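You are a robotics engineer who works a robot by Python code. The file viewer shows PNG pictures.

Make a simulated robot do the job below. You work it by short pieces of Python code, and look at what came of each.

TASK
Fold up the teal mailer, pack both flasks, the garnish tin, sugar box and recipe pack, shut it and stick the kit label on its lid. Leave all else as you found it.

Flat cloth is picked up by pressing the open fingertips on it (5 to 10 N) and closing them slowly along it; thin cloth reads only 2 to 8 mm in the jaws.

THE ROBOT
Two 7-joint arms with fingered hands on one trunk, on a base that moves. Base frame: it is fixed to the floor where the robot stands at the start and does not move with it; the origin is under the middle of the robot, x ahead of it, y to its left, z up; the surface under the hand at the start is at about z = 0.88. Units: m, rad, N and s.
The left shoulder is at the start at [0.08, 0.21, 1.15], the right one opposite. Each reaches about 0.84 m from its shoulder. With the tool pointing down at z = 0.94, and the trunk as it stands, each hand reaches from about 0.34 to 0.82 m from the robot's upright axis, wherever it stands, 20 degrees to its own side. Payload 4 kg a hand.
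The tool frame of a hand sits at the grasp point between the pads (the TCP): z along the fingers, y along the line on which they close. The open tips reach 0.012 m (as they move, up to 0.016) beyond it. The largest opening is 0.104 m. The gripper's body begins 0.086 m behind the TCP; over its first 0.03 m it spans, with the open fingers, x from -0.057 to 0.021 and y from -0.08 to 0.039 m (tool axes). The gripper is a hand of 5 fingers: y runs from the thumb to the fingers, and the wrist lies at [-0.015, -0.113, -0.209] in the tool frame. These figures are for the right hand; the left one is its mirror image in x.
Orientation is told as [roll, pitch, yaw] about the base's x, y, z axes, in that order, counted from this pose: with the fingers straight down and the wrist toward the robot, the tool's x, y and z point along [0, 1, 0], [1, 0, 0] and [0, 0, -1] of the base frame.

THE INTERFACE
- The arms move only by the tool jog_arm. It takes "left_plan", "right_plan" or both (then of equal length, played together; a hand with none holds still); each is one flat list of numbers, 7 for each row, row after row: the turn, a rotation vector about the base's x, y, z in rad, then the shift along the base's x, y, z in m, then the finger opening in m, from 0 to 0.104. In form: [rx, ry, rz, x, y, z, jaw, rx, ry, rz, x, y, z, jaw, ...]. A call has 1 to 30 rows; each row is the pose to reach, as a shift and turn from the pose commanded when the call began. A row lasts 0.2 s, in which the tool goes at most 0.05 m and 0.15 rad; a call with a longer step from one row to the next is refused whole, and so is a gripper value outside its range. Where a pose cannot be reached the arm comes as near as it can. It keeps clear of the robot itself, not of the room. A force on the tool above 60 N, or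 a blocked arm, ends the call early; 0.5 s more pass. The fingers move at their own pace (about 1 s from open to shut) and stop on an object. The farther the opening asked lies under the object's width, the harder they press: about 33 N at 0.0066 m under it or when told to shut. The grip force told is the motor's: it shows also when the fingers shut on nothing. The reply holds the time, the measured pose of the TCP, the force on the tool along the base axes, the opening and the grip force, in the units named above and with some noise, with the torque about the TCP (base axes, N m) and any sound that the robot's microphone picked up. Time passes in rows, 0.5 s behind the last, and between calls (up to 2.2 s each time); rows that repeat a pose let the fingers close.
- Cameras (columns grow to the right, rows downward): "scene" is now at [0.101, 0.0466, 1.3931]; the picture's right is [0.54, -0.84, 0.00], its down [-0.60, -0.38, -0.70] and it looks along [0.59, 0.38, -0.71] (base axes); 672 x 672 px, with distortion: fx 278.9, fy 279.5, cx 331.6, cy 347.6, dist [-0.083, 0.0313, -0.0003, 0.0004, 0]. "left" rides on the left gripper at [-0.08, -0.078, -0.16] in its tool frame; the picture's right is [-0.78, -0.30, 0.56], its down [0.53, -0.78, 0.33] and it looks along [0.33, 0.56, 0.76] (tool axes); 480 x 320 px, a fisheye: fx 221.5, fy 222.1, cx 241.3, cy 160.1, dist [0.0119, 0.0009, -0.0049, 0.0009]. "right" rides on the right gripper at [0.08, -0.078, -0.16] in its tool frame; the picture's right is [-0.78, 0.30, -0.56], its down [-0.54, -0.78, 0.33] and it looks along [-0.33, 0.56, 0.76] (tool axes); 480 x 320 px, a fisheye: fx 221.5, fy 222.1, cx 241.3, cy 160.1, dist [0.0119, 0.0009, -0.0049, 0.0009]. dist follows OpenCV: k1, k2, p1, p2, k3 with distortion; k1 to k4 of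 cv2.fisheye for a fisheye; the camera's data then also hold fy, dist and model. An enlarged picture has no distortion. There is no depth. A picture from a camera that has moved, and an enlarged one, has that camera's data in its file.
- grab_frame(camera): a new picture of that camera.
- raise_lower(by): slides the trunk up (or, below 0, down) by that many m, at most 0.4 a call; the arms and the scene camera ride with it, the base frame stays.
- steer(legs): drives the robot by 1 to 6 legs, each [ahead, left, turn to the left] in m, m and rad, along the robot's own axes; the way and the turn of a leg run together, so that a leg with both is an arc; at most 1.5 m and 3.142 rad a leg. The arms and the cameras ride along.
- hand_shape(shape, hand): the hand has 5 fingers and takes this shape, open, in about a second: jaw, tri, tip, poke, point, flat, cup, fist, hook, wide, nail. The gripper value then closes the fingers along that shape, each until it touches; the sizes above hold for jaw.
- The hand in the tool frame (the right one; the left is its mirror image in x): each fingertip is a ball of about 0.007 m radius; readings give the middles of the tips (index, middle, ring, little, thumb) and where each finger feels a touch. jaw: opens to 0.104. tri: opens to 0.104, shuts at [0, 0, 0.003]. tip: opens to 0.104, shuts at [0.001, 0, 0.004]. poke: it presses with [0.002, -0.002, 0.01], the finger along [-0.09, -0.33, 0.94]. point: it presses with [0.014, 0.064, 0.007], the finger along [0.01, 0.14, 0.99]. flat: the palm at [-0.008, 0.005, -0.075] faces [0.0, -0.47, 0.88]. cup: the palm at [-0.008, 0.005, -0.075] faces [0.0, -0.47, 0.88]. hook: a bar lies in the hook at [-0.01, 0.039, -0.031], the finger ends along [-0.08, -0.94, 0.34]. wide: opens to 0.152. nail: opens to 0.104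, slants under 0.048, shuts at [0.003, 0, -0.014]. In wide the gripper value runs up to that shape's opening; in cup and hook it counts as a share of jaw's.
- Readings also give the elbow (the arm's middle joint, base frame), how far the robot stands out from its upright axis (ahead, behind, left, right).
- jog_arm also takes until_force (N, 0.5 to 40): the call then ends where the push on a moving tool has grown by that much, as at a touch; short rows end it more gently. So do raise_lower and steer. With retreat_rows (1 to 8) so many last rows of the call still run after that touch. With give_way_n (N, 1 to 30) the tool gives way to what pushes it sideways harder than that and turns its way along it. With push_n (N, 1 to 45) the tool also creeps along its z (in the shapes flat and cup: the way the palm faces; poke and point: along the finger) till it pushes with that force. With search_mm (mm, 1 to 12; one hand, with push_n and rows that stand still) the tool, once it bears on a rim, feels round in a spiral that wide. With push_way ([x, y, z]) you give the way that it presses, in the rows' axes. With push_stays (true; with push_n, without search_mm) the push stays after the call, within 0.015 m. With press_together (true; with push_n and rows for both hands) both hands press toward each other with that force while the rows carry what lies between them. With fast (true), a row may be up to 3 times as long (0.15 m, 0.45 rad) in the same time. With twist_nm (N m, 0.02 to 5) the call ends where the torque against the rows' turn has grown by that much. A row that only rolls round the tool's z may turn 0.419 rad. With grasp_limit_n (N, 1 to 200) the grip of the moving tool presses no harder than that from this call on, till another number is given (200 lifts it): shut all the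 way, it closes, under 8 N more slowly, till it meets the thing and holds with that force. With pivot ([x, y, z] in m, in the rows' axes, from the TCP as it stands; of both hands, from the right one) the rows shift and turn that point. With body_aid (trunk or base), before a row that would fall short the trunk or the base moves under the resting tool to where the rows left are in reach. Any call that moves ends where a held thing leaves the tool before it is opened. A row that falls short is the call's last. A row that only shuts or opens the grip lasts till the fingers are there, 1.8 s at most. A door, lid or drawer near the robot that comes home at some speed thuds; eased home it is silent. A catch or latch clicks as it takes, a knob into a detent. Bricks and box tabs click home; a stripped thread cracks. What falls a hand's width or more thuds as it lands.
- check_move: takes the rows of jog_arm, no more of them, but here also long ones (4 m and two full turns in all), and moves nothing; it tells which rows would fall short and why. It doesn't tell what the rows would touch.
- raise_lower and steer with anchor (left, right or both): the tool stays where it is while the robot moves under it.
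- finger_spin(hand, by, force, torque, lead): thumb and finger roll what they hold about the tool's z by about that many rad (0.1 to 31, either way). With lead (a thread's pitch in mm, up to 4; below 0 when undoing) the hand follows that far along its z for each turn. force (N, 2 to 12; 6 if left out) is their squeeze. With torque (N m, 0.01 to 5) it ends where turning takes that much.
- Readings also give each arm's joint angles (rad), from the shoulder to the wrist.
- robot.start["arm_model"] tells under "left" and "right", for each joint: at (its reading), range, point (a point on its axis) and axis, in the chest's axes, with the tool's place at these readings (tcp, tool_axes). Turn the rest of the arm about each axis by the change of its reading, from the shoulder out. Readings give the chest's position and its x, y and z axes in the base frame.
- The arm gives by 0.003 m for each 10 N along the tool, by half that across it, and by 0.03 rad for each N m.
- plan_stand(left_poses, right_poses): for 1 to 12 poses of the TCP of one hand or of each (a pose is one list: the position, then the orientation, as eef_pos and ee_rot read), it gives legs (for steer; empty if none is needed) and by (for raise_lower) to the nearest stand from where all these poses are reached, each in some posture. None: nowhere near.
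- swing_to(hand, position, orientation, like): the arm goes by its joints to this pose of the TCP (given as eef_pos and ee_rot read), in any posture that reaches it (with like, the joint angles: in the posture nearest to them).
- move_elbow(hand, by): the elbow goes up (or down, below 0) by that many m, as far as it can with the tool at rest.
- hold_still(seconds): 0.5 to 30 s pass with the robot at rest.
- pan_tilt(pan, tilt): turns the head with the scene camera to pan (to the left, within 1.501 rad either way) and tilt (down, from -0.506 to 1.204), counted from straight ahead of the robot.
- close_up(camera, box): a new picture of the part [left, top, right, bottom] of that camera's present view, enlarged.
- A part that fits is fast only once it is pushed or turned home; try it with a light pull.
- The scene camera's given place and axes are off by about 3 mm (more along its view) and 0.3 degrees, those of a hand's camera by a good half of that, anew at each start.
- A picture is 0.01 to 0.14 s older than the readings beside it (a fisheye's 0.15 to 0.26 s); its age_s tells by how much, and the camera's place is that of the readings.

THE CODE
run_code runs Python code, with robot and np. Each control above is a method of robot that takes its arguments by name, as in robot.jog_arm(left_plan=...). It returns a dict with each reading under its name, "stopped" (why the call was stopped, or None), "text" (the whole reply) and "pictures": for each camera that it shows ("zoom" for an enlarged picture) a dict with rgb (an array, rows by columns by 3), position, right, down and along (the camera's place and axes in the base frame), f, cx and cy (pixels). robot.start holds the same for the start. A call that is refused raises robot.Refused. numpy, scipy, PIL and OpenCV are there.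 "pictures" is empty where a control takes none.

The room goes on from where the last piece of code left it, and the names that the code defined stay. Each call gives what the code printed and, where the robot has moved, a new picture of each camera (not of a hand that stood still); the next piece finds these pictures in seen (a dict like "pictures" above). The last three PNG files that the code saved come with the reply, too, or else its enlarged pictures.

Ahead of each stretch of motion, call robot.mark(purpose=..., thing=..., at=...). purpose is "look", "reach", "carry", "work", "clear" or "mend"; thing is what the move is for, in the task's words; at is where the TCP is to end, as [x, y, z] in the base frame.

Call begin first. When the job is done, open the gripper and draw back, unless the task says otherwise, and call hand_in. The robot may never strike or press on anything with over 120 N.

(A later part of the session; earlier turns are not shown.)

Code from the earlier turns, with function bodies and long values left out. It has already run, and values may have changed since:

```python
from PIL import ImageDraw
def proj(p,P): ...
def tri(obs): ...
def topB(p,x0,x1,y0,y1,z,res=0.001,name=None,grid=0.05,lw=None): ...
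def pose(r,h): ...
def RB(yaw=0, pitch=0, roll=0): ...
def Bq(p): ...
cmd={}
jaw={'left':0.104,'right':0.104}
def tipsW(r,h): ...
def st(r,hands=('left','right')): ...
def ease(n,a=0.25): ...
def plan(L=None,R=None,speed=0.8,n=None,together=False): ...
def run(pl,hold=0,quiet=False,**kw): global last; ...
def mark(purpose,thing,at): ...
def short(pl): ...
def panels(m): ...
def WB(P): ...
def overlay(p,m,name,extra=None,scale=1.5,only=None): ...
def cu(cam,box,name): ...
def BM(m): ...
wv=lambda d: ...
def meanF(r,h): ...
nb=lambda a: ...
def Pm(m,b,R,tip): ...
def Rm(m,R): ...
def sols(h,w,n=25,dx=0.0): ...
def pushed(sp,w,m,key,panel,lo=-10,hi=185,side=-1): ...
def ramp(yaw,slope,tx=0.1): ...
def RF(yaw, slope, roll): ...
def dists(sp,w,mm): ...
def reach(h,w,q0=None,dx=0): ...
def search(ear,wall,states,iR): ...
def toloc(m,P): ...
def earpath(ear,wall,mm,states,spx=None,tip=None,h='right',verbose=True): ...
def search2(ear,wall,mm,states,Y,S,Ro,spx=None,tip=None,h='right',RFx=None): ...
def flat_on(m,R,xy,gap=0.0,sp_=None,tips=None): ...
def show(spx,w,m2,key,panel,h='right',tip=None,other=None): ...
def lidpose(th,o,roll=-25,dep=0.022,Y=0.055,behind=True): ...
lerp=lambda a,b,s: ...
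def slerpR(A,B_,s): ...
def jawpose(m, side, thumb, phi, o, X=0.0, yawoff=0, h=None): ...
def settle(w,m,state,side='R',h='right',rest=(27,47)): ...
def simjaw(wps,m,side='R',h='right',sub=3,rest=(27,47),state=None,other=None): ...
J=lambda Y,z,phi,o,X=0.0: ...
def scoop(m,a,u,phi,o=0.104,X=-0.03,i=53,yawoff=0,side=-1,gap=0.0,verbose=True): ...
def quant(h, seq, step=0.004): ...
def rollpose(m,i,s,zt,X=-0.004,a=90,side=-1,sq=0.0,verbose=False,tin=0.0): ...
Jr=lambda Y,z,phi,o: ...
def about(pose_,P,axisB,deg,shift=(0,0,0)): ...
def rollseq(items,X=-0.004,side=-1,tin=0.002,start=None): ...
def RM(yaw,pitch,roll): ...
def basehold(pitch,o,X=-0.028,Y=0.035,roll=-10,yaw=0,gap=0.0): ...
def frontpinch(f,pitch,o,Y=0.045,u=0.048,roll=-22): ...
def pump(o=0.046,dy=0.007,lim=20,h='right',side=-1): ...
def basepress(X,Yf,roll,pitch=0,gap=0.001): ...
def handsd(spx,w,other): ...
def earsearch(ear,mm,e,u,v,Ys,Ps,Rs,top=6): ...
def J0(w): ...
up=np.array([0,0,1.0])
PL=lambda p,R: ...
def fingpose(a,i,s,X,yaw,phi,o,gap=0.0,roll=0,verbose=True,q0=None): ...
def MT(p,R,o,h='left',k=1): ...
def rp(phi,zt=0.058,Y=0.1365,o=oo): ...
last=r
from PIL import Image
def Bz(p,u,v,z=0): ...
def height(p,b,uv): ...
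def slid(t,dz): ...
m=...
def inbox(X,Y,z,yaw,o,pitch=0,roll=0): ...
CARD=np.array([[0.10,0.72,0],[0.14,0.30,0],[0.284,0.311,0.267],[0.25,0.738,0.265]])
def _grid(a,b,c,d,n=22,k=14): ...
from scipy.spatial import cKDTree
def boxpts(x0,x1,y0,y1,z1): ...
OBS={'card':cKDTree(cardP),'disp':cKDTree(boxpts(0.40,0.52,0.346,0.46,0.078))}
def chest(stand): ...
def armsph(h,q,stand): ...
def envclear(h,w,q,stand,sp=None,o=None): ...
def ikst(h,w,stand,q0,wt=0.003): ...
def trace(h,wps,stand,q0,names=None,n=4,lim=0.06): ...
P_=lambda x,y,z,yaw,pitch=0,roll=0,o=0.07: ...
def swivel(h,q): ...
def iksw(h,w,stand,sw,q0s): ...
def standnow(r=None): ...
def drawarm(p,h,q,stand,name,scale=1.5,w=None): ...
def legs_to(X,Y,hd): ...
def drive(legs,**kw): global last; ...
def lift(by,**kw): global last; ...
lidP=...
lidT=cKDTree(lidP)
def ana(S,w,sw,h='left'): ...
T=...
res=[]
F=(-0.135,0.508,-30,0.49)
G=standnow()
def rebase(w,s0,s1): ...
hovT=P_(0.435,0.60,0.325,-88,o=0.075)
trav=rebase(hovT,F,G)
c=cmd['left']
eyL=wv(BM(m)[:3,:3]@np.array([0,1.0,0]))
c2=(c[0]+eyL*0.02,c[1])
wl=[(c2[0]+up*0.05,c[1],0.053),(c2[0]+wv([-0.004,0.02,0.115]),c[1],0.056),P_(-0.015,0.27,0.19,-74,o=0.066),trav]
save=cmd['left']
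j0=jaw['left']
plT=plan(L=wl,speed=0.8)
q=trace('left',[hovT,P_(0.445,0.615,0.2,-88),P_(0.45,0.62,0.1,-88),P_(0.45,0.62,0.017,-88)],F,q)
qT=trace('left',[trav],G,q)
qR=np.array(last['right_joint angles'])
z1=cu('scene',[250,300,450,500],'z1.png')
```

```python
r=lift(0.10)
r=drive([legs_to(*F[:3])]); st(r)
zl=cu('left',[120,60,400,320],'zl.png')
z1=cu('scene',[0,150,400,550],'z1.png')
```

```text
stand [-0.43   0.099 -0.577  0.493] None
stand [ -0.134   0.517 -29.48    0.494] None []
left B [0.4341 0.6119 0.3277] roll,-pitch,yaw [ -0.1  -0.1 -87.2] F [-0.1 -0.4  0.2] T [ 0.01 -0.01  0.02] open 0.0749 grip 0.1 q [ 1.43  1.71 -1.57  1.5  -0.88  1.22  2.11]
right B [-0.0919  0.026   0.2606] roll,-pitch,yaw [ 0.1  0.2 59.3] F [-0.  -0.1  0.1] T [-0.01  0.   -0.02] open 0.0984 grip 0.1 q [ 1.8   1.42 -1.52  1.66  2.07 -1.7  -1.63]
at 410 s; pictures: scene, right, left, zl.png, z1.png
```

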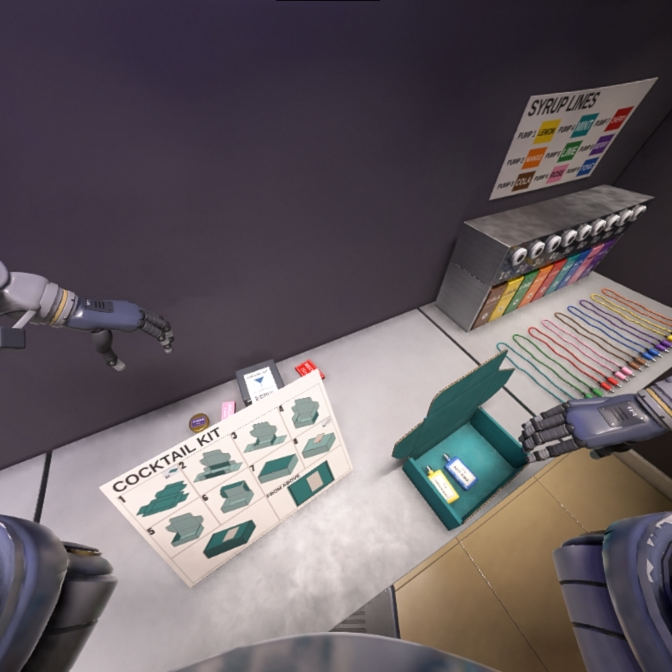

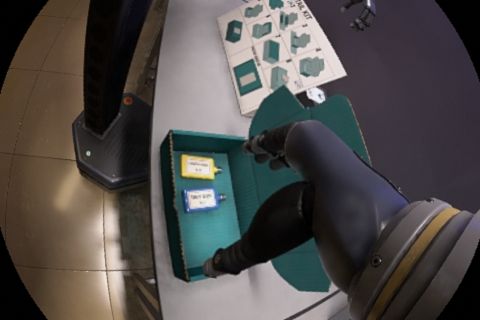

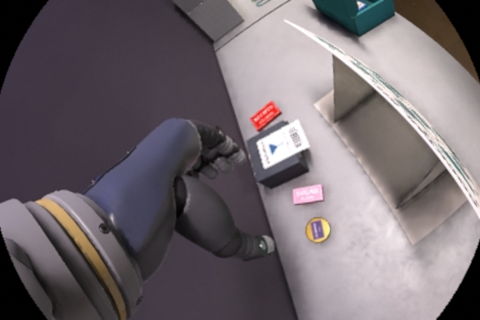

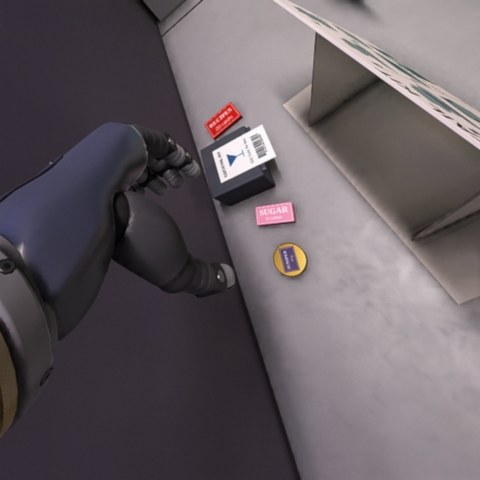

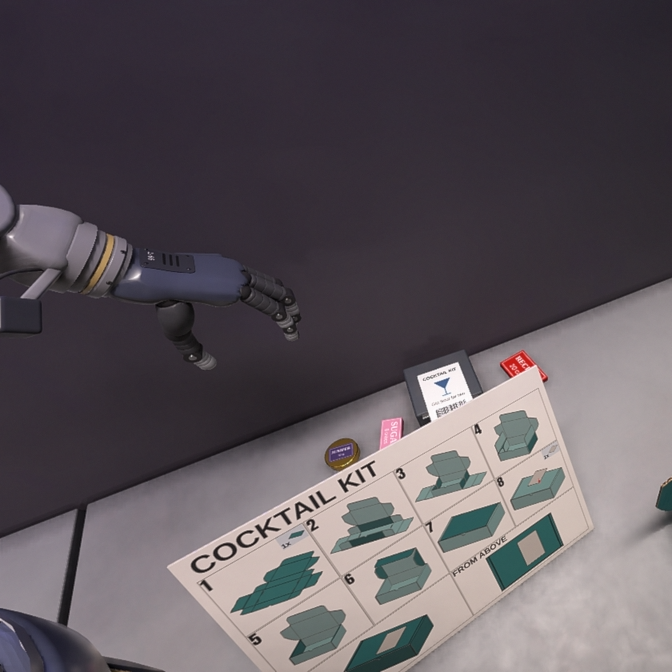

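```python
hA=cu('left',[270,170,350,250],None); hB=cu('left',[235,95,325,185],None)
sA=cu('scene',[180,385,250,455],None); sB=cu('scene',[230,345,330,425],None)
im=Image.new('RGB',(1344,1344))
for i,p in enumerate([hA,sA,hB,sB]):
    I=Image.fromarray(p['rgb']); print(I.size); I=I.resize((int(I.width*672/max(I.size)),int(I.height*672/max(I.size))),Image.BICUBIC); im.paste(I,(672*(i%2),672*(i//2)))
im.save('t1.png')
a=topB(hA,0.38,0.53,0.46,0.68,0.897,res=0.00025); b=topB(sA,0.38,0.53,0.46,0.68,0.897,res=0.00025)
im=Image.new('RGB',(a.width,a.height*2)); im.paste(a,(0,0)); im.paste(b,(0,a.height)); im.save('t2.png')
```

```text
(480, 480)
(672, 672)
(480, 480)
(672, 672)
at 410 s; pictures: t1.png, t2.png
```

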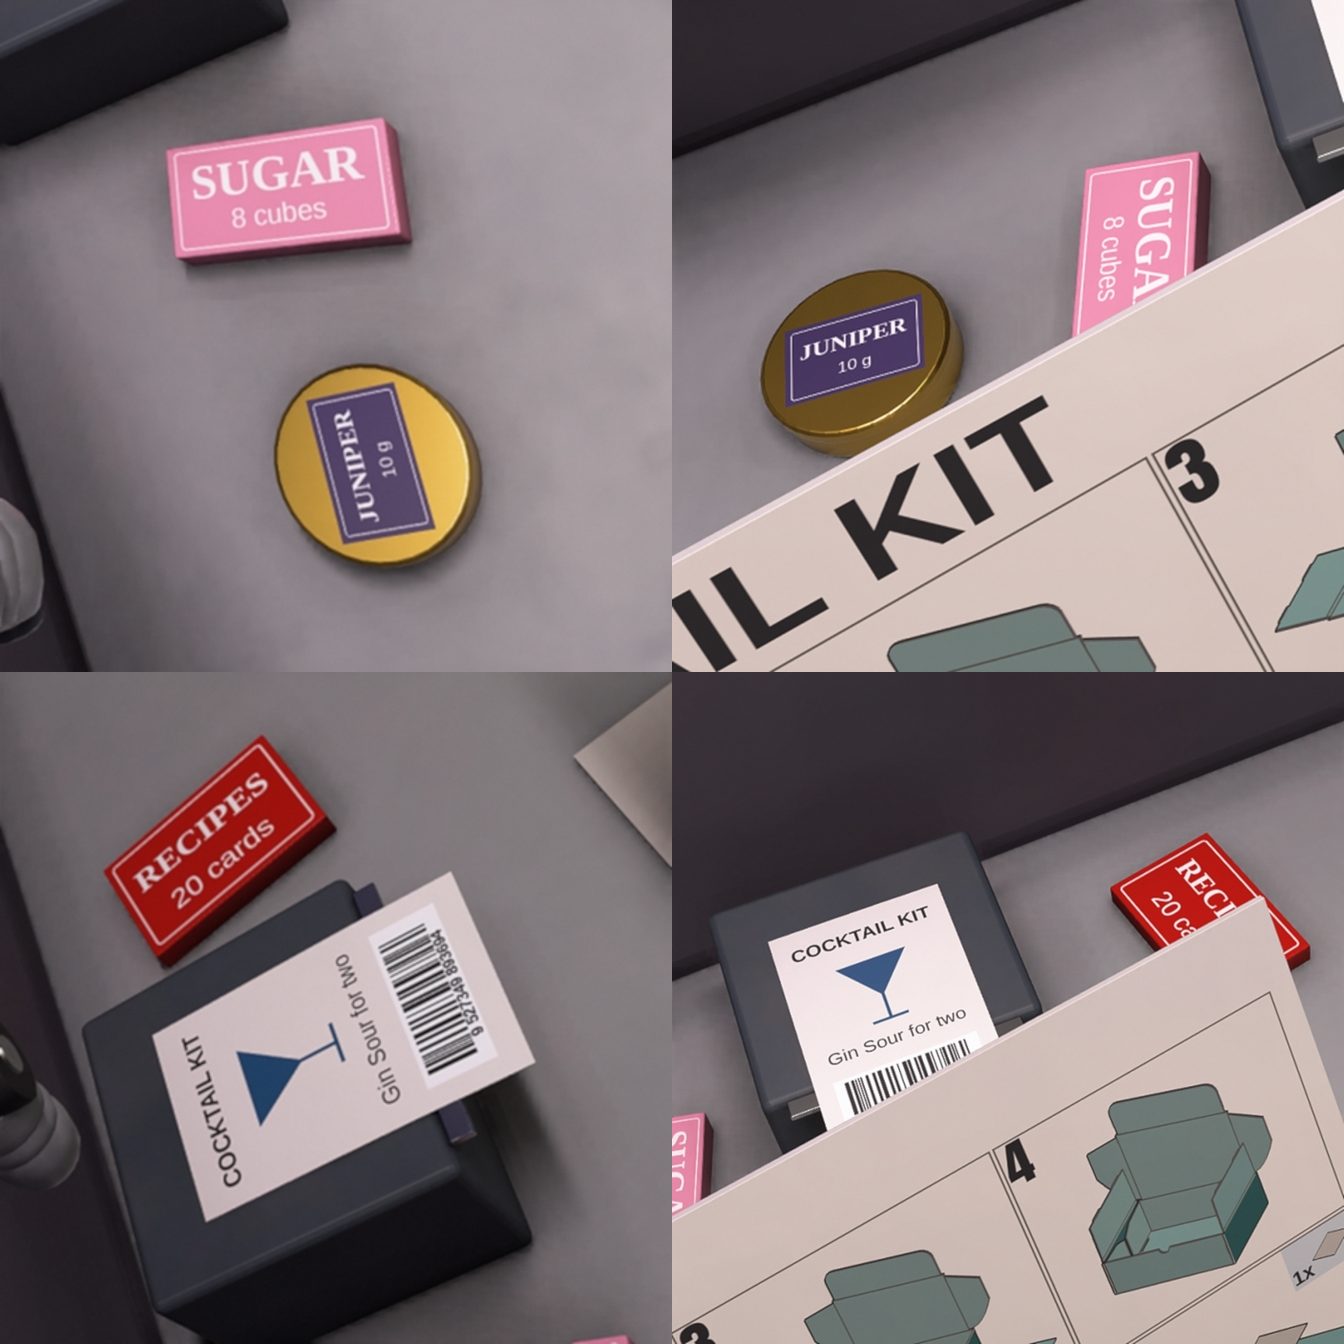

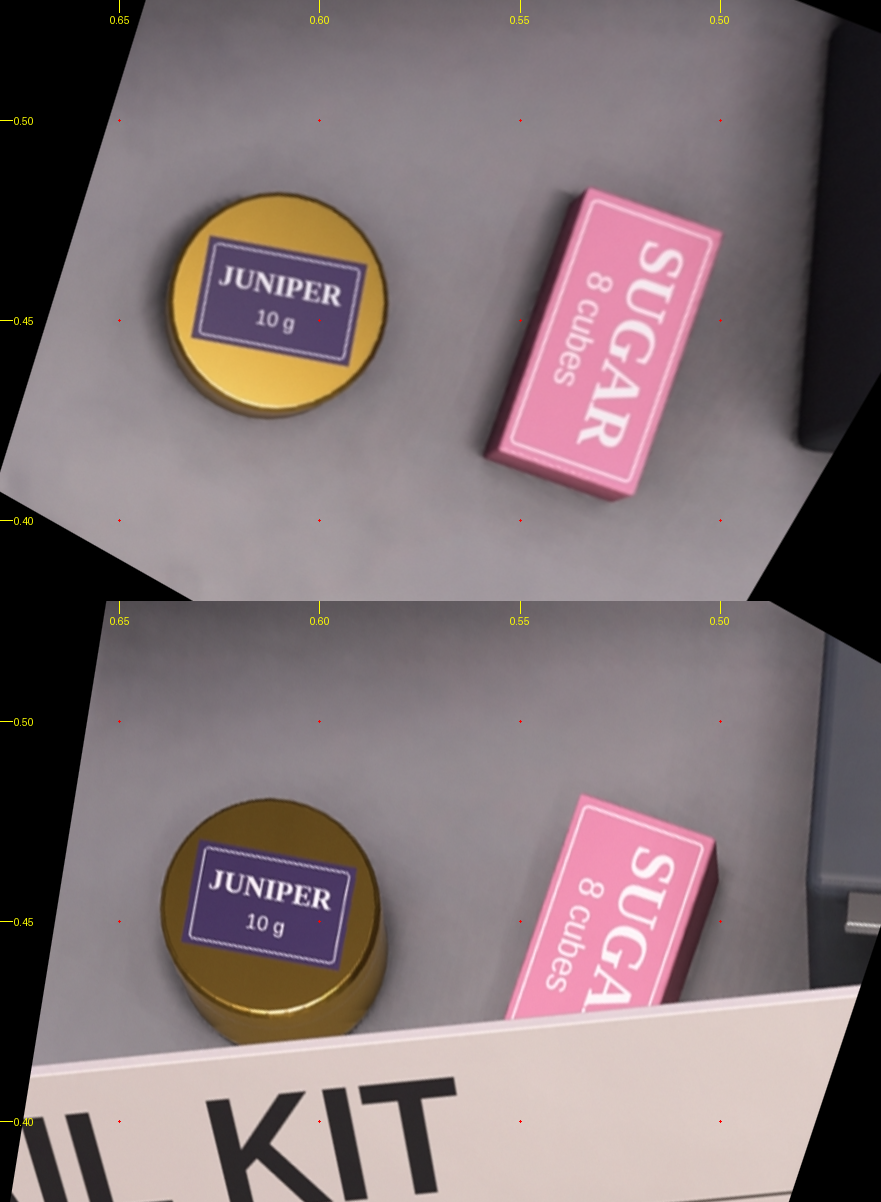

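```python
hb=lambda u,v:(hB,(u+0.5)/1.4-0.5,(v-672+0.5)/1.4-0.5); sb=lambda u,v:(sB,u-672,v-672)
for n,a,b in [('lab FL',(206,1221),(769,940)),('lab FR',(153,1035),(938,884)),('rec FL',(162,962),(1111,886)),('rec FR',(105,871),(1208,834)),('rec NR',(262,736),(1310,947)),('dis FL',(157,1315),(711,915)),('dis FR',(83,1027),(964,832)),('dis NL',(456,1170),(762,1105)),('dis NR',(345,882),(1040,1005))]:
    X,e=tri([hb(*a),sb(*b)]); print(n,Bq(X).round(4),e)
for z in (0.074,0.078):
    print(z,[Bz(*hb(*uv),z).round(4)[:2] for uv in [(206,1221),(153,1035),(451,872),(535,1063)]])
print('rec',[Bz(*hb(*uv),0.011).round(4)[:2] for uv in [(105,871),(162,962),(325,816),(262,736)]])
print('disp bottom NL',Bz(*hb(531,1243),0).round(4),'bar',Bz(*hb(477,1135),0.07).round(4),Bz(*hb(373,884),0.07).round(4))
print('card foot',Bz(zl,283,105,0).round(3),Bz(zl,459,303,0).round(3),'webs',Bz(zl,310,124,0.003).round(3),Bz(zl,412,240,0.003).round(3))
print('wall',Bz(zl,299,479,0).round(3),Bz(zl,163,40,0).round(3))
TIN=np.array([0.4545,0.611]); F=standnow(); qL=np.array(last['left_joint angles']); print('swivel',swivel('left',qL))
for yaw in (-87,):
    q=trace('left',[P_(0.45,0.611,0.2,yaw),P_(*TIN,0.1,yaw),P_(*TIN,0.016,yaw)],F,qL,lim=0.1); print(swivel('left',q))
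for sw in (75,85,95,105): print(sw,ana(np.array(armsph('left',qL,F)[2][1]),P_(*TIN,0.016,-87),sw))
```

```text
lab FL [0.4982 0.4482 0.078 ] [0.0006 0.0006]
lab FR [0.492  0.3727 0.0774] [0.0008 0.0008]
rec FL [0.501  0.2909 0.0106] [0.0009 0.0009]
rec FR [0.5072 0.2342 0.0128] [0.0008 0.0008]
rec NR [0.4216 0.2223 0.0123] [0.0011 0.0011]
dis FL [0.5275 0.4665 0.0733] [0.0002 0.0002]
dis FR [0.5163 0.351  0.0755] [0.001 0.001]
dis NL [0.4195 0.4761 0.078 ] [0.0006 0.0006]
dis NR [0.4111 0.3584 0.0738] [0.0003 0.0003]
0.074 [array([0.5001, 0.4454]), array([0.4939, 0.3693]), array([0.3797, 0.3791]), array([0.3859, 0.4553])]
0.078 [array([0.4987, 0.4477]), array([0.4925, 0.3724]), array([0.3794, 0.3821]), array([0.3856, 0.4575])]
rec [array([0.5085, 0.2317]), array([0.5002, 0.2921]), array([0.4149, 0.2758]), array([0.4225, 0.2199])]
disp bottom NL [0.4214 0.473  0.    ] bar [0.411  0.4646 0.07  ] [0.4035 0.363  0.07  ]
card foot [0.325 0.31  0.   ] [0.284 0.731 0.   ] webs [0.304 0.39  0.003] [0.284 0.646 0.003]
wall [0.574 0.873 0.   ] [ 0.54  -0.247  0.   ]
swivel 84.60878251017817
0 True [ 1.36  1.46 -1.76  1.38 -1.03  1.05  1.95] elb [0.22 0.9  0.47] d 0.44 {'wall': 44}
1 True [ 1.31  1.26 -1.85  1.21 -1.1   0.96  1.8 ] elb [0.22 0.88 0.41] d 0.47 {'cardH': 85, 'cardA': 98, 'wall': 40}
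2 True [ 1.23  1.08 -1.86  0.99 -1.11  0.91  1.61] elb [0.23 0.85 0.36] d 0.51 {'cardH': 70, 'cardA': 53, 'dispH': 88, 'wall': 40}
89.87037707913761
75 (np.float64(0.07693412325618024), np.float64(0.45124817575967663), np.float64(0.5097285082548716))
85 (np.float64(0.06352150110676716), np.float64(0.45124817575967663), np.float64(0.5097285082548716))
95 (np.float64(0.04953953191093471), np.float64(0.45124817575967663), np.float64(0.5097285082548716))
105 (np.float64(0.03523016761889735), np.float64(0.45124817575967663), np.float64(0.5097285082548716))
at 410 s; pictures: none, as the robot has not moved
```

```python
def armcheck(h='left',o=None):
    q=np.array(last[h+'_joint angles']); w=pose(last,h)+(last[h+'_opening'] if o is None else o,); c,pts=envclear(h,w,q,standnow())
    print('swivel %.0f'%swivel(h,q),'elbow',pts[3].round(2),{k:int(v*1000) for k,v in c.items() if v<0.12})
RT=RB(-88,0,0); gT=(WB([*TIN,0.0155])-RT@np.array([0.002,0,0]),RT,0.075)
pl=plan(L=[(gT[0]+up*0.2,RT,0.075),(gT[0]+up*0.05,RT,0.075)],speed=0.7); print(short(pl))
r=run(pl); armcheck()
zl=cu('left',[190,110,350,270],None); topB(zl,0.38,0.53,0.46,0.68,0.897,res=0.00025,name='t1.png')
print(tipsW(r,'left') is not None,[Bq(t).round(3) for t in tipsW(r,'left')])
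```

```text
10 rows: every row is in reach
left B [0.4515 0.6109 0.0659] roll,-pitch,yaw [ -0.3   0.1 -88.1] F [ 0.3  0.4 -1.6] T [-0.01  0.01 -0.02] open 0.0749 grip 0.0 q [ 1.29  1.21 -1.88  1.15 -1.09  0.94  1.72]
  > left joints allow a turn about the tool's z of: [5.76, -0.524]
swivel 87 elbow [0.23 0.87 0.4 ] {'cardH': 78, 'cardA': 81, 'dispH': 91, 'wall': 40}
True [array([0.447, 0.566, 0.062]), array([0.464, 0.568, 0.062]), array([0.481, 0.567, 0.066]), array([0.495, 0.568, 0.079]), array([0.45 , 0.657, 0.063])]
at 413 s; pictures: scene, left, t1.png
```

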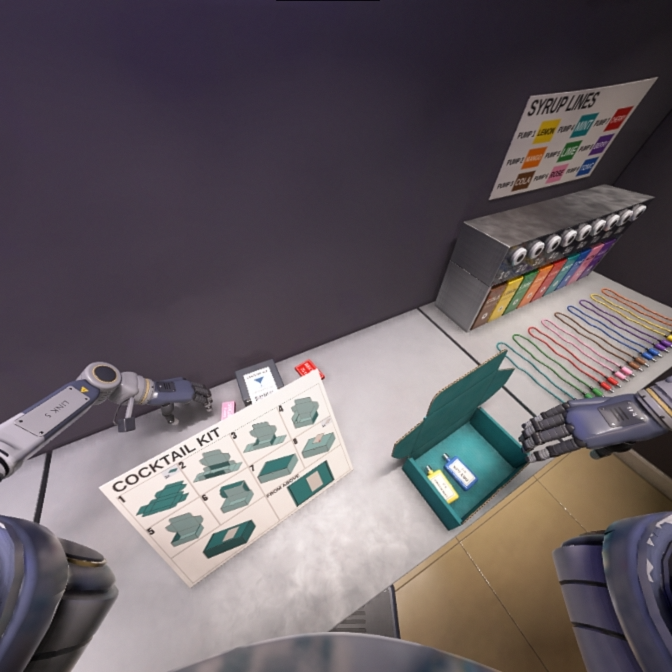

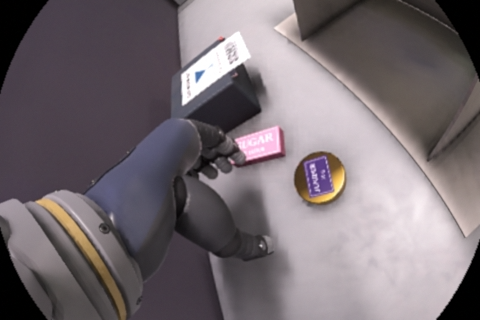

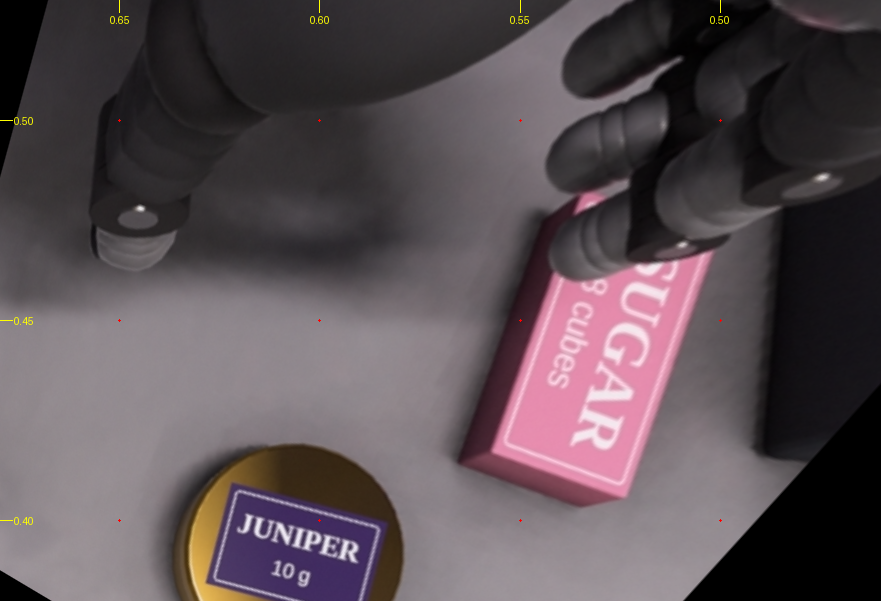

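```python
print(last['text'])
hA=cu('left',[270,130,370,230],'t2.png'); topB(hA,0.34,0.5,0.46,0.68,0.897,res=0.00025,name='t1.png')
sA=cu('scene',[130,350,290,510],'t3.png')
```

```text
time_s: 412.6
left_eef_pos: [0.7965, 1.0473, 0.9459]
left_ee_rot: [-0.005, 0.002, -1.16]
left_contact_force: [0.1, 0.5, -1.6]
left_wrist_torque: [-0.01, 0.01, -0.02]
left_opening: 0.0749
left_grasp_force: 0.0
left_shape: jaw
left_fingertips: [[-0.0058, 0.0443, 0.0038], [0.011, 0.0434, 0.0039], [0.0283, 0.0448, -0.0004], [0.0422, 0.0445, -0.013], [0.0, -0.0457, 0.003]]
left_joint angles: [1.286, 1.21, -1.88, 1.147, -1.087, 0.937, 1.716]
left_elbow: [0.4905, 1.2045, 1.2726]
right_eef_pos: [0.5081, 0.3028, 1.1412]
right_ee_rot: [0.002, 0.002, 1.413]
right_contact_force: [0.1, 0.3, 0.6]
right_wrist_torque: [0.05, 0.02, 0.02]
right_opening: 0.0984
right_grasp_force: 0.1
right_shape: jaw
right_fingertips: [[0.007, 0.0601, 0.0029], [-0.0107, 0.0593, 0.0043], [-0.0284, 0.0599, -0.0003], [-0.043, 0.0577, -0.0192], [-0.0004, -0.0604, 0.0012]]
right_joint angles: [1.799, 1.422, -1.517, 1.658, 2.068, -1.702, -1.632]
right_elbow: [0.2088, 0.2546, 1.3272]
left joints allow a turn about the tool's z of: [5.76, -0.524]
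trunk travel left (down, up): [-0.749, 0.091]
robot x, y, heading: [0.2807, 0.7432, -0.137]
stands out: [0.534, 0.27, 0.549, 0.571]
chest position: [0.2879, 0.7421, 1.3738]
chest axes: [[0.9907, -0.1362, -0.0016], [0.1362, 0.9907, 0.0001], [0.0016, -0.0003, 1.0]]
head pan, tilt: [0.0, 0.848]
at 413 s; pictures: t2.png, t1.png, t3.png
```

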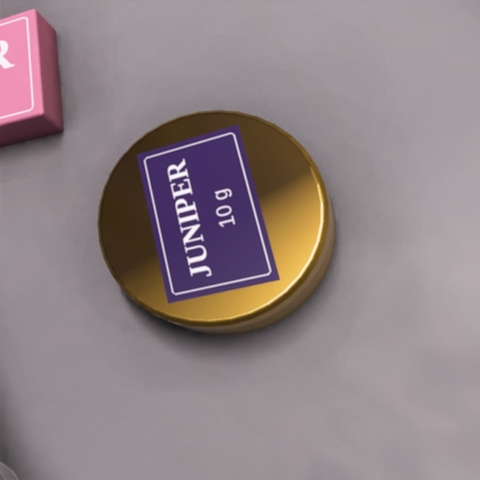

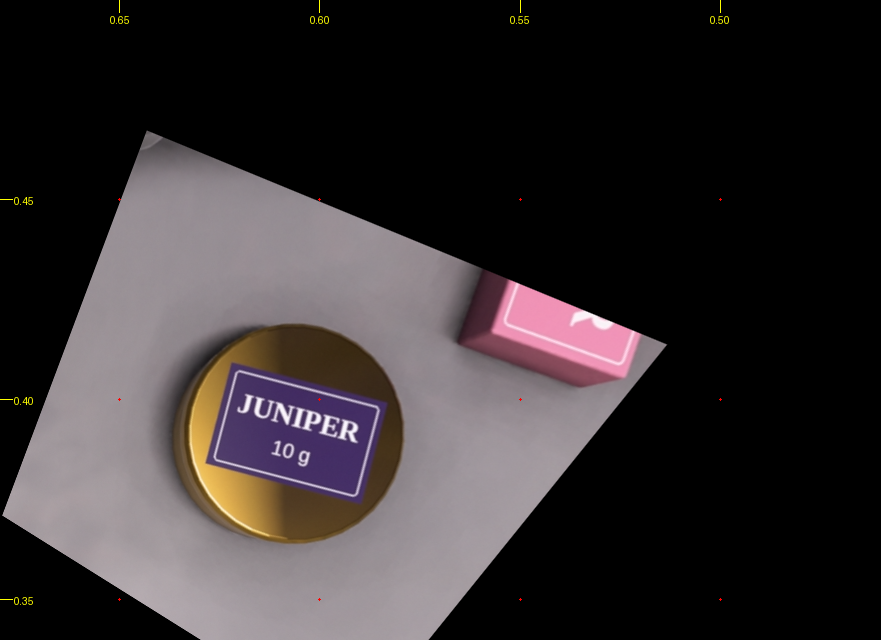

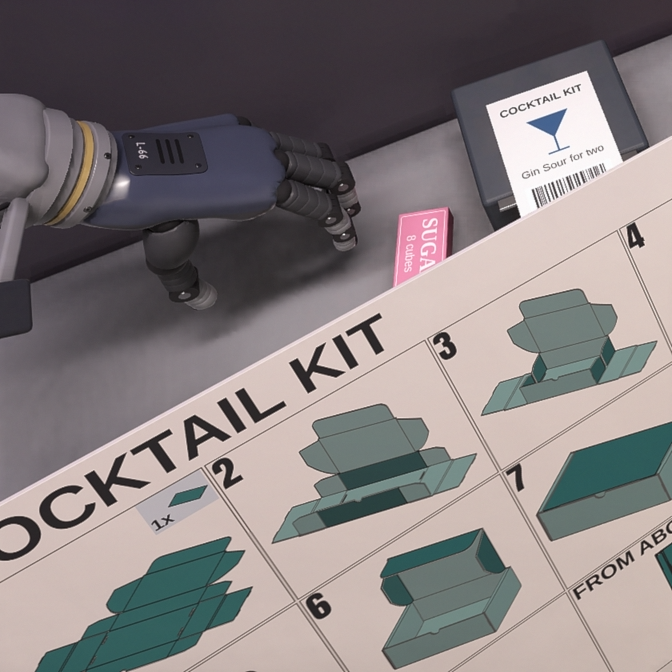

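```python
TIN=np.array([0.3918,0.606]); qL=np.array(last['left_joint angles'])
SUG=np.array([[0.483,0.5335],[0.472,0.5003],[0.4065,0.5222],[0.4175,0.5553]])
def prism(poly,h,n=14):
    a=[np.r_[p,h] for p in poly]; out=[_grid(*a,n,n)]
    for i in range(4): out.append(_grid(np.r_[poly[i],0],np.r_[poly[(i+1)%4],0],a[(i+1)%4],a[i],n,4))
    return np.concatenate(out)
DISP=np.array([[0.5275,0.4665],[0.5163,0.351],[0.408,0.3584],[0.4195,0.4761]]); LAB=np.array([[0.4985,0.448],[0.4922,0.3726],[0.3795,0.382],[0.3857,0.4574]])
OBS['disp']=cKDTree(np.r_[prism(DISP,0.076,30),_grid(*[np.r_[p,0.078] for p in LAB],25,25)]); OBS['sugar']=cKDTree(prism(SUG,0.0165,30))
def tinpose(yaw,z,o=0.072):
    R=RB(yaw,0,0); return (WB([*TIN,z])-R@np.array([0.002,0,0]),R,o)
for yaw in (-70,-88,-108,-118,-128):
    q=trace('left',[pose(last,'left')+(0.075,),tinpose(yaw,0.0155)],F,qL,names=['now',yaw],lim=0.08)
```

```text
now True [ 1.28  1.2  -1.88  1.13 -1.08  0.94  1.71] elb [0.23 0.87 0.39] d 0.49 {'cardH': 78, 'dispH': 79, 'sugarH': 43, 'wall': 40}
-70 True [ 1.46  1.16 -2.15  1.42 -1.29  0.49  2.11] elb [0.19 0.9  0.39] d 0.43 {'cardH': -13, 'cardA': 24, 'dispH': 72, 'sugarH': 4}
now True [ 1.28  1.2  -1.88  1.13 -1.08  0.94  1.71] elb [0.23 0.87 0.39] d 0.49 {'cardH': 78, 'dispH': 79, 'sugarH': 43, 'wall': 40}
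-88 True [ 1.41  1.11 -2.02  1.28 -1.18  0.78  1.72] elb [0.19 0.88 0.37] d 0.46 {'cardH': 8, 'cardA': 35, 'dispH': 68, 'sugarH': 0}
now True [ 1.28  1.2  -1.88  1.13 -1.08  0.94  1.71] elb [0.23 0.87 0.39] d 0.49 {'cardH': 78, 'dispH': 79, 'sugarH': 43, 'wall': 40}
-108 True [ 1.27  1.1  -1.95  1.12 -1.13  1.04  1.4 ] elb [0.22 0.86 0.37] d 0.49 {'cardH': 42, 'cardA': 46, 'dispH': 67, 'sugarH': 7, 'wall': 64}
now True [ 1.28  1.2  -1.88  1.13 -1.08  0.94  1.71] elb [0.23 0.87 0.39] d 0.49 {'cardH': 78, 'dispH': 79, 'sugarH': 43, 'wall': 40}
-118 True [ 1.2   1.11 -1.93  1.04 -1.11  1.16  1.26] elb [0.24 0.85 0.37] d 0.50 {'cardH': 47, 'cardA': 51, 'dispH': 67, 'sugarH': 10, 'wall': 47}
now True [ 1.28  1.2  -1.88  1.13 -1.08  0.94  1.71] elb [0.23 0.87 0.39] d 0.49 {'cardH': 78, 'dispH': 79, 'sugarH': 43, 'wall': 40}
-128 True [ 1.12  1.12 -1.91  0.96 -1.11  1.26  1.12] elb [0.25 0.83 0.37] d 0.51 {'cardH': 42, 'cardA': 52, 'dispH': 67, 'sugarH': 15, 'wall': 32}
at 413 s; pictures: none, as the robot has not moved
```

```python
gT=tinpose(-114,0.0155)
mark('reach','garnish tin',gT[0])
pl=plan(L=[tinpose(-112,0.05),gT],speed=0.55); print(short(pl))
r=run(pl); armcheck()
hA=cu('left',[170,110,350,290],'t2.png'); topB(hA,0.32,0.48,0.50,0.70,0.897,res=0.00025,name='t1.png')
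print([Bq(t).round(3) for t in tipsW(r,'left')])
```

```text
8 rows: every row is in reach
left B [0.3892 0.6064 0.0171] roll,-pitch,yaw [  -0.3    0.2 -114.1] F [0.2 0.1 0.2] T [-0.03 -0.05  0.  ] open 0.0726 grip 0.0 q [ 1.24  1.12 -1.93  1.09 -1.13  1.11  1.33]
  > left joints allow a turn about the tool's z of: [4.014, -0.873]
swivel 87 elbow [0.23 0.85 0.37] {'cardH': 49, 'cardA': 49, 'dispH': 67, 'sugarH': 10, 'wall': 54}
[array([0.367, 0.57 , 0.014]), array([0.381, 0.562, 0.013]), array([0.397, 0.554, 0.017]), array([0.409, 0.548, 0.03 ]), array([0.407, 0.647, 0.014])]
at 415 s; pictures: scene, left, t2.png, t1.png
```

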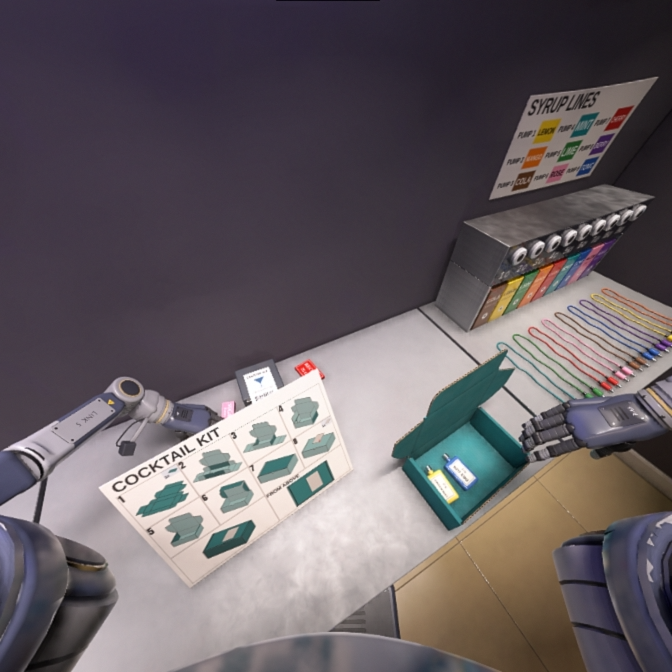

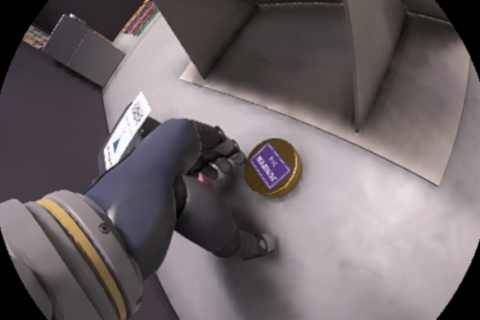

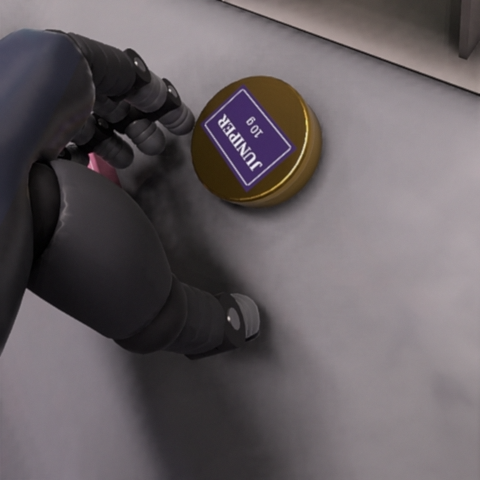

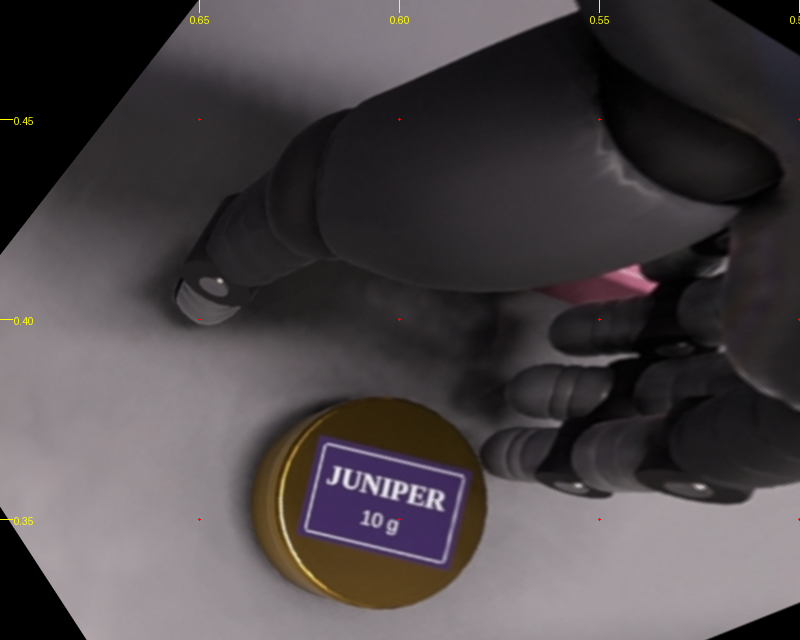

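```python
print([l for l in last['text'].split('\n') if 'touch' in l or 'heard' in l])
r=robot.hold_still(seconds=1.0); last=r; st(r,('left',))
hA=cu('left',[170,110,350,290],None); topB(hA,0.28,0.44,0.50,0.70,0.897,res=0.00025,name='t1.png')
hC=cu('left',[160,0,480,320],'t2.png')
```

```text
[]
left B [0.39   0.607  0.0173] roll,-pitch,yaw [  -0.2    0.2 -114.1] F [ 0.1 -0.4  0.1] T [-0.02  0.02  0.  ] open 0.0726 grip 0.0 q [ 1.24  1.12 -1.93  1.1  -1.13  1.11  1.33]
  > left_mean force: [0.26, -0.11, -0.01]
  > right_mean force: [-0.01, -0.1, -0.05]
at 416 s; pictures: scene, t1.png, t2.png
```

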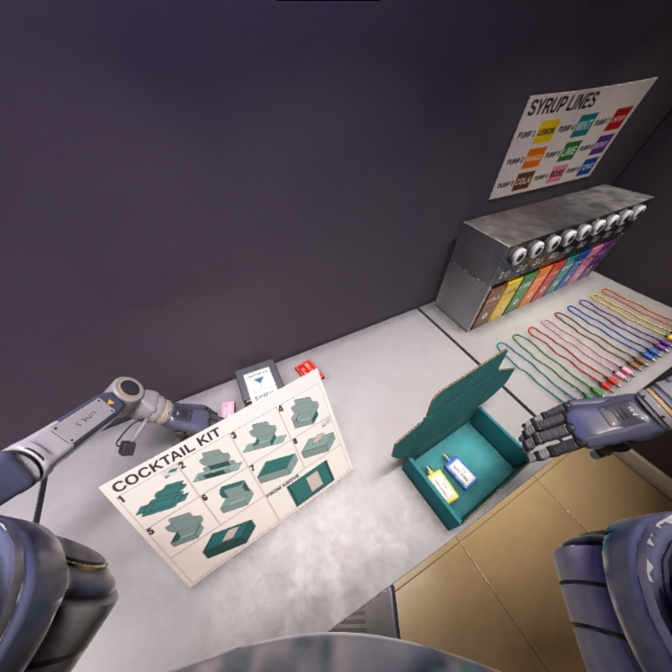

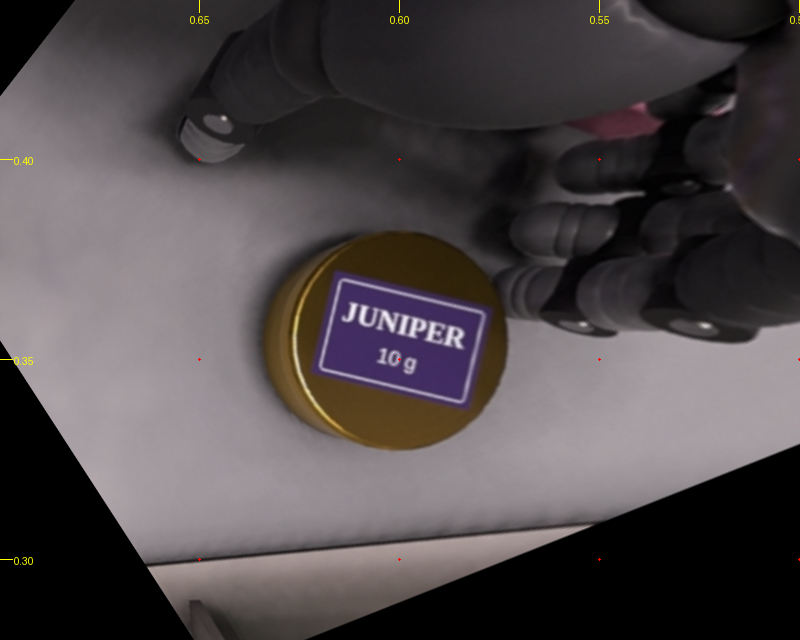

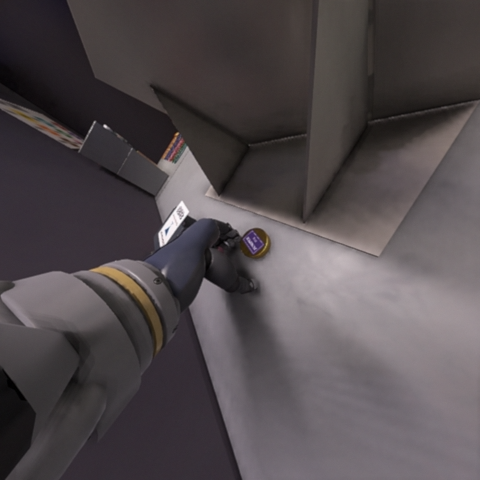

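```python
def webpts(Y,Xb):
    t=(Y-0.30)/0.42; B0=CARD[1]+(CARD[0]-CARD[1])*t; T0=CARD[2]+(CARD[3]-CARD[2])*t
    top=B0+(T0-B0)*0.72; top[1]=Y; B0=B0.copy(); B0[1]=Y
    return _grid(B0,np.array([Xb,Y,0]),top+[0.012,0,0],top,20,22)
cardP=np.r_[_grid(*CARD,n=60,k=44),_grid(CARD[0],CARD[1],np.array([0.329,0.312,0.003]),np.array([0.291,0.733,0.003]),40,20),webpts(0.39,0.308),webpts(0.648,0.29)]
OBS['card']=cKDTree(cardP)
I=Image.fromarray(hC['rgb']).resize((960,960),Image.BICUBIC); d=ImageDraw.Draw(I)
for P in (webpts(0.39,0.308)[19::20],webpts(0.648,0.29)[19::20],np.linspace(CARD[2],CARD[3],40),np.linspace(CARD[1],CARD[2],20)):
    for u,v in (proj(hC,np.array([WB(p) for p in P]))+0.5)*2: d.ellipse([u-2,v-2,u+2,v+2],fill='yellow')
I.save('t1.png')
TIN=np.array([0.3542,0.6028]); qL=np.array(last['left_joint angles'])
for yaw in (-114,-122,-130):
    q=trace('left',[tinpose(yaw,0.0155),tinpose(yaw,0.05)],F,qL,names=[yaw,'up'],lim=0.08)
```

```text
-114 True [ 1.33  1.11 -2.01  1.24 -1.17  1.04  1.38] elb [0.21 0.87 0.37] d 0.46 {'cardH': 18, 'cardA': 37, 'dispH': 77, 'sugarH': 34}
up True [ 1.36  1.18 -1.99  1.34 -1.16  1.06  1.45] elb [0.21 0.88 0.39] d 0.45 {'cardH': 42, 'cardA': 50, 'dispH': 77, 'sugarH': 56}
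-122 True [ 1.27  1.11 -1.99  1.19 -1.16  1.13  1.28] elb [0.22 0.86 0.37] d 0.47 {'cardH': 14, 'cardA': 39, 'dispH': 78, 'sugarH': 41, 'wall': 78}
up True [ 1.3   1.18 -1.97  1.29 -1.15  1.15  1.34] elb [0.22 0.87 0.39] d 0.46 {'cardH': 40, 'cardA': 57, 'dispH': 79, 'sugarH': 60, 'wall': 78}
-130 True [ 1.21  1.12 -1.98  1.14 -1.16  1.2   1.17] elb [0.23 0.85 0.37] d 0.48 {'cardH': 10, 'cardA': 42, 'sugarH': 48, 'wall': 67}
up True [ 1.24  1.19 -1.96  1.24 -1.15  1.23  1.24] elb [0.23 0.86 0.39] d 0.47 {'cardH': 39, 'cardA': 59, 'sugarH': 66, 'wall': 67}
at 416 s; pictures: t1.png
```

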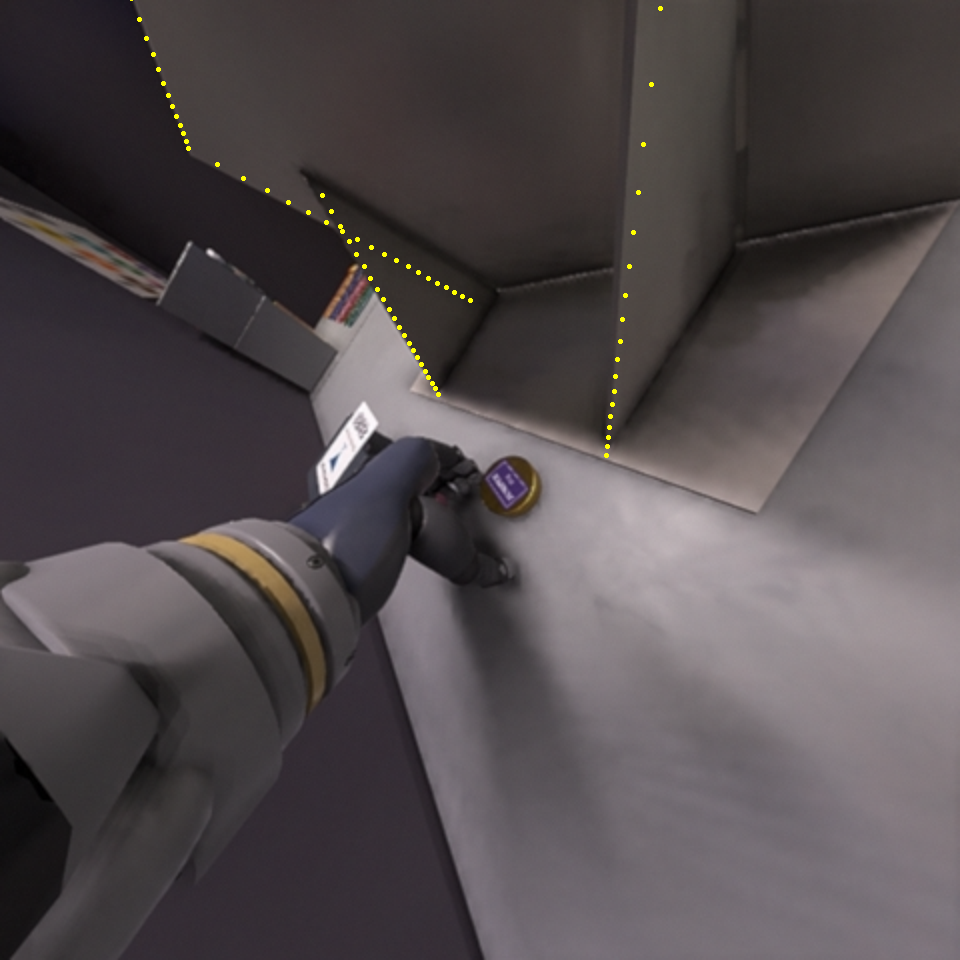

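```python
c=cmd['left']; gT=tinpose(-114,0.0152,0.078)
print(c[1].T@(gT[0]-c[0]))
dT=c[1].T@(gT[0]-c[0])
mark('mend','garnish tin',gT[0])
pl=plan(L=[(c[0]+c[1]@np.array([dT[0]*0.2,dT[1]*0.9,0]),c[1],0.078),gT],n=5)
r=run(pl,quiet=True)
hA=cu('left',[170,110,350,290],'t2.png')
r=run({'left':[gT[:2]+(0.0,)]},hold=1,grasp_limit_n=10); armcheck()
hA=cu('left',[170,110,350,290],'t3.png')
```

```text
[-0.033   0.0182  0.0003]
left B [0.3519 0.6024 0.0168] roll,-pitch,yaw [  -0.1    0.3 -114. ] F [-0.4  0.3  0.7] T [-0.04 -0.02 -0.01] open 0.0467 grip 9.7 q [ 1.34  1.12 -2.01  1.26 -1.18  1.03  1.4 ]
  > left_mean force: [0.09, -0.05, 0.1]
  > left_touch: [[-0.0046, 0.0266, 0.0045], [0.0088, 0.0262, 0.0044], -, -, [0.0001, -0.0279, 0.0029]]
  > right_mean force: [-0.11, 0.11, 0.12]
  > left joints allow a turn about the tool's z of: [4.014, -0.873]
swivel 86 elbow [0.21 0.87 0.37] {'cardH': 23, 'cardA': 37, 'dispH': 78, 'sugarH': 33, 'wall': 92}
at 419 s; pictures: scene, left, t2.png, t3.png
```

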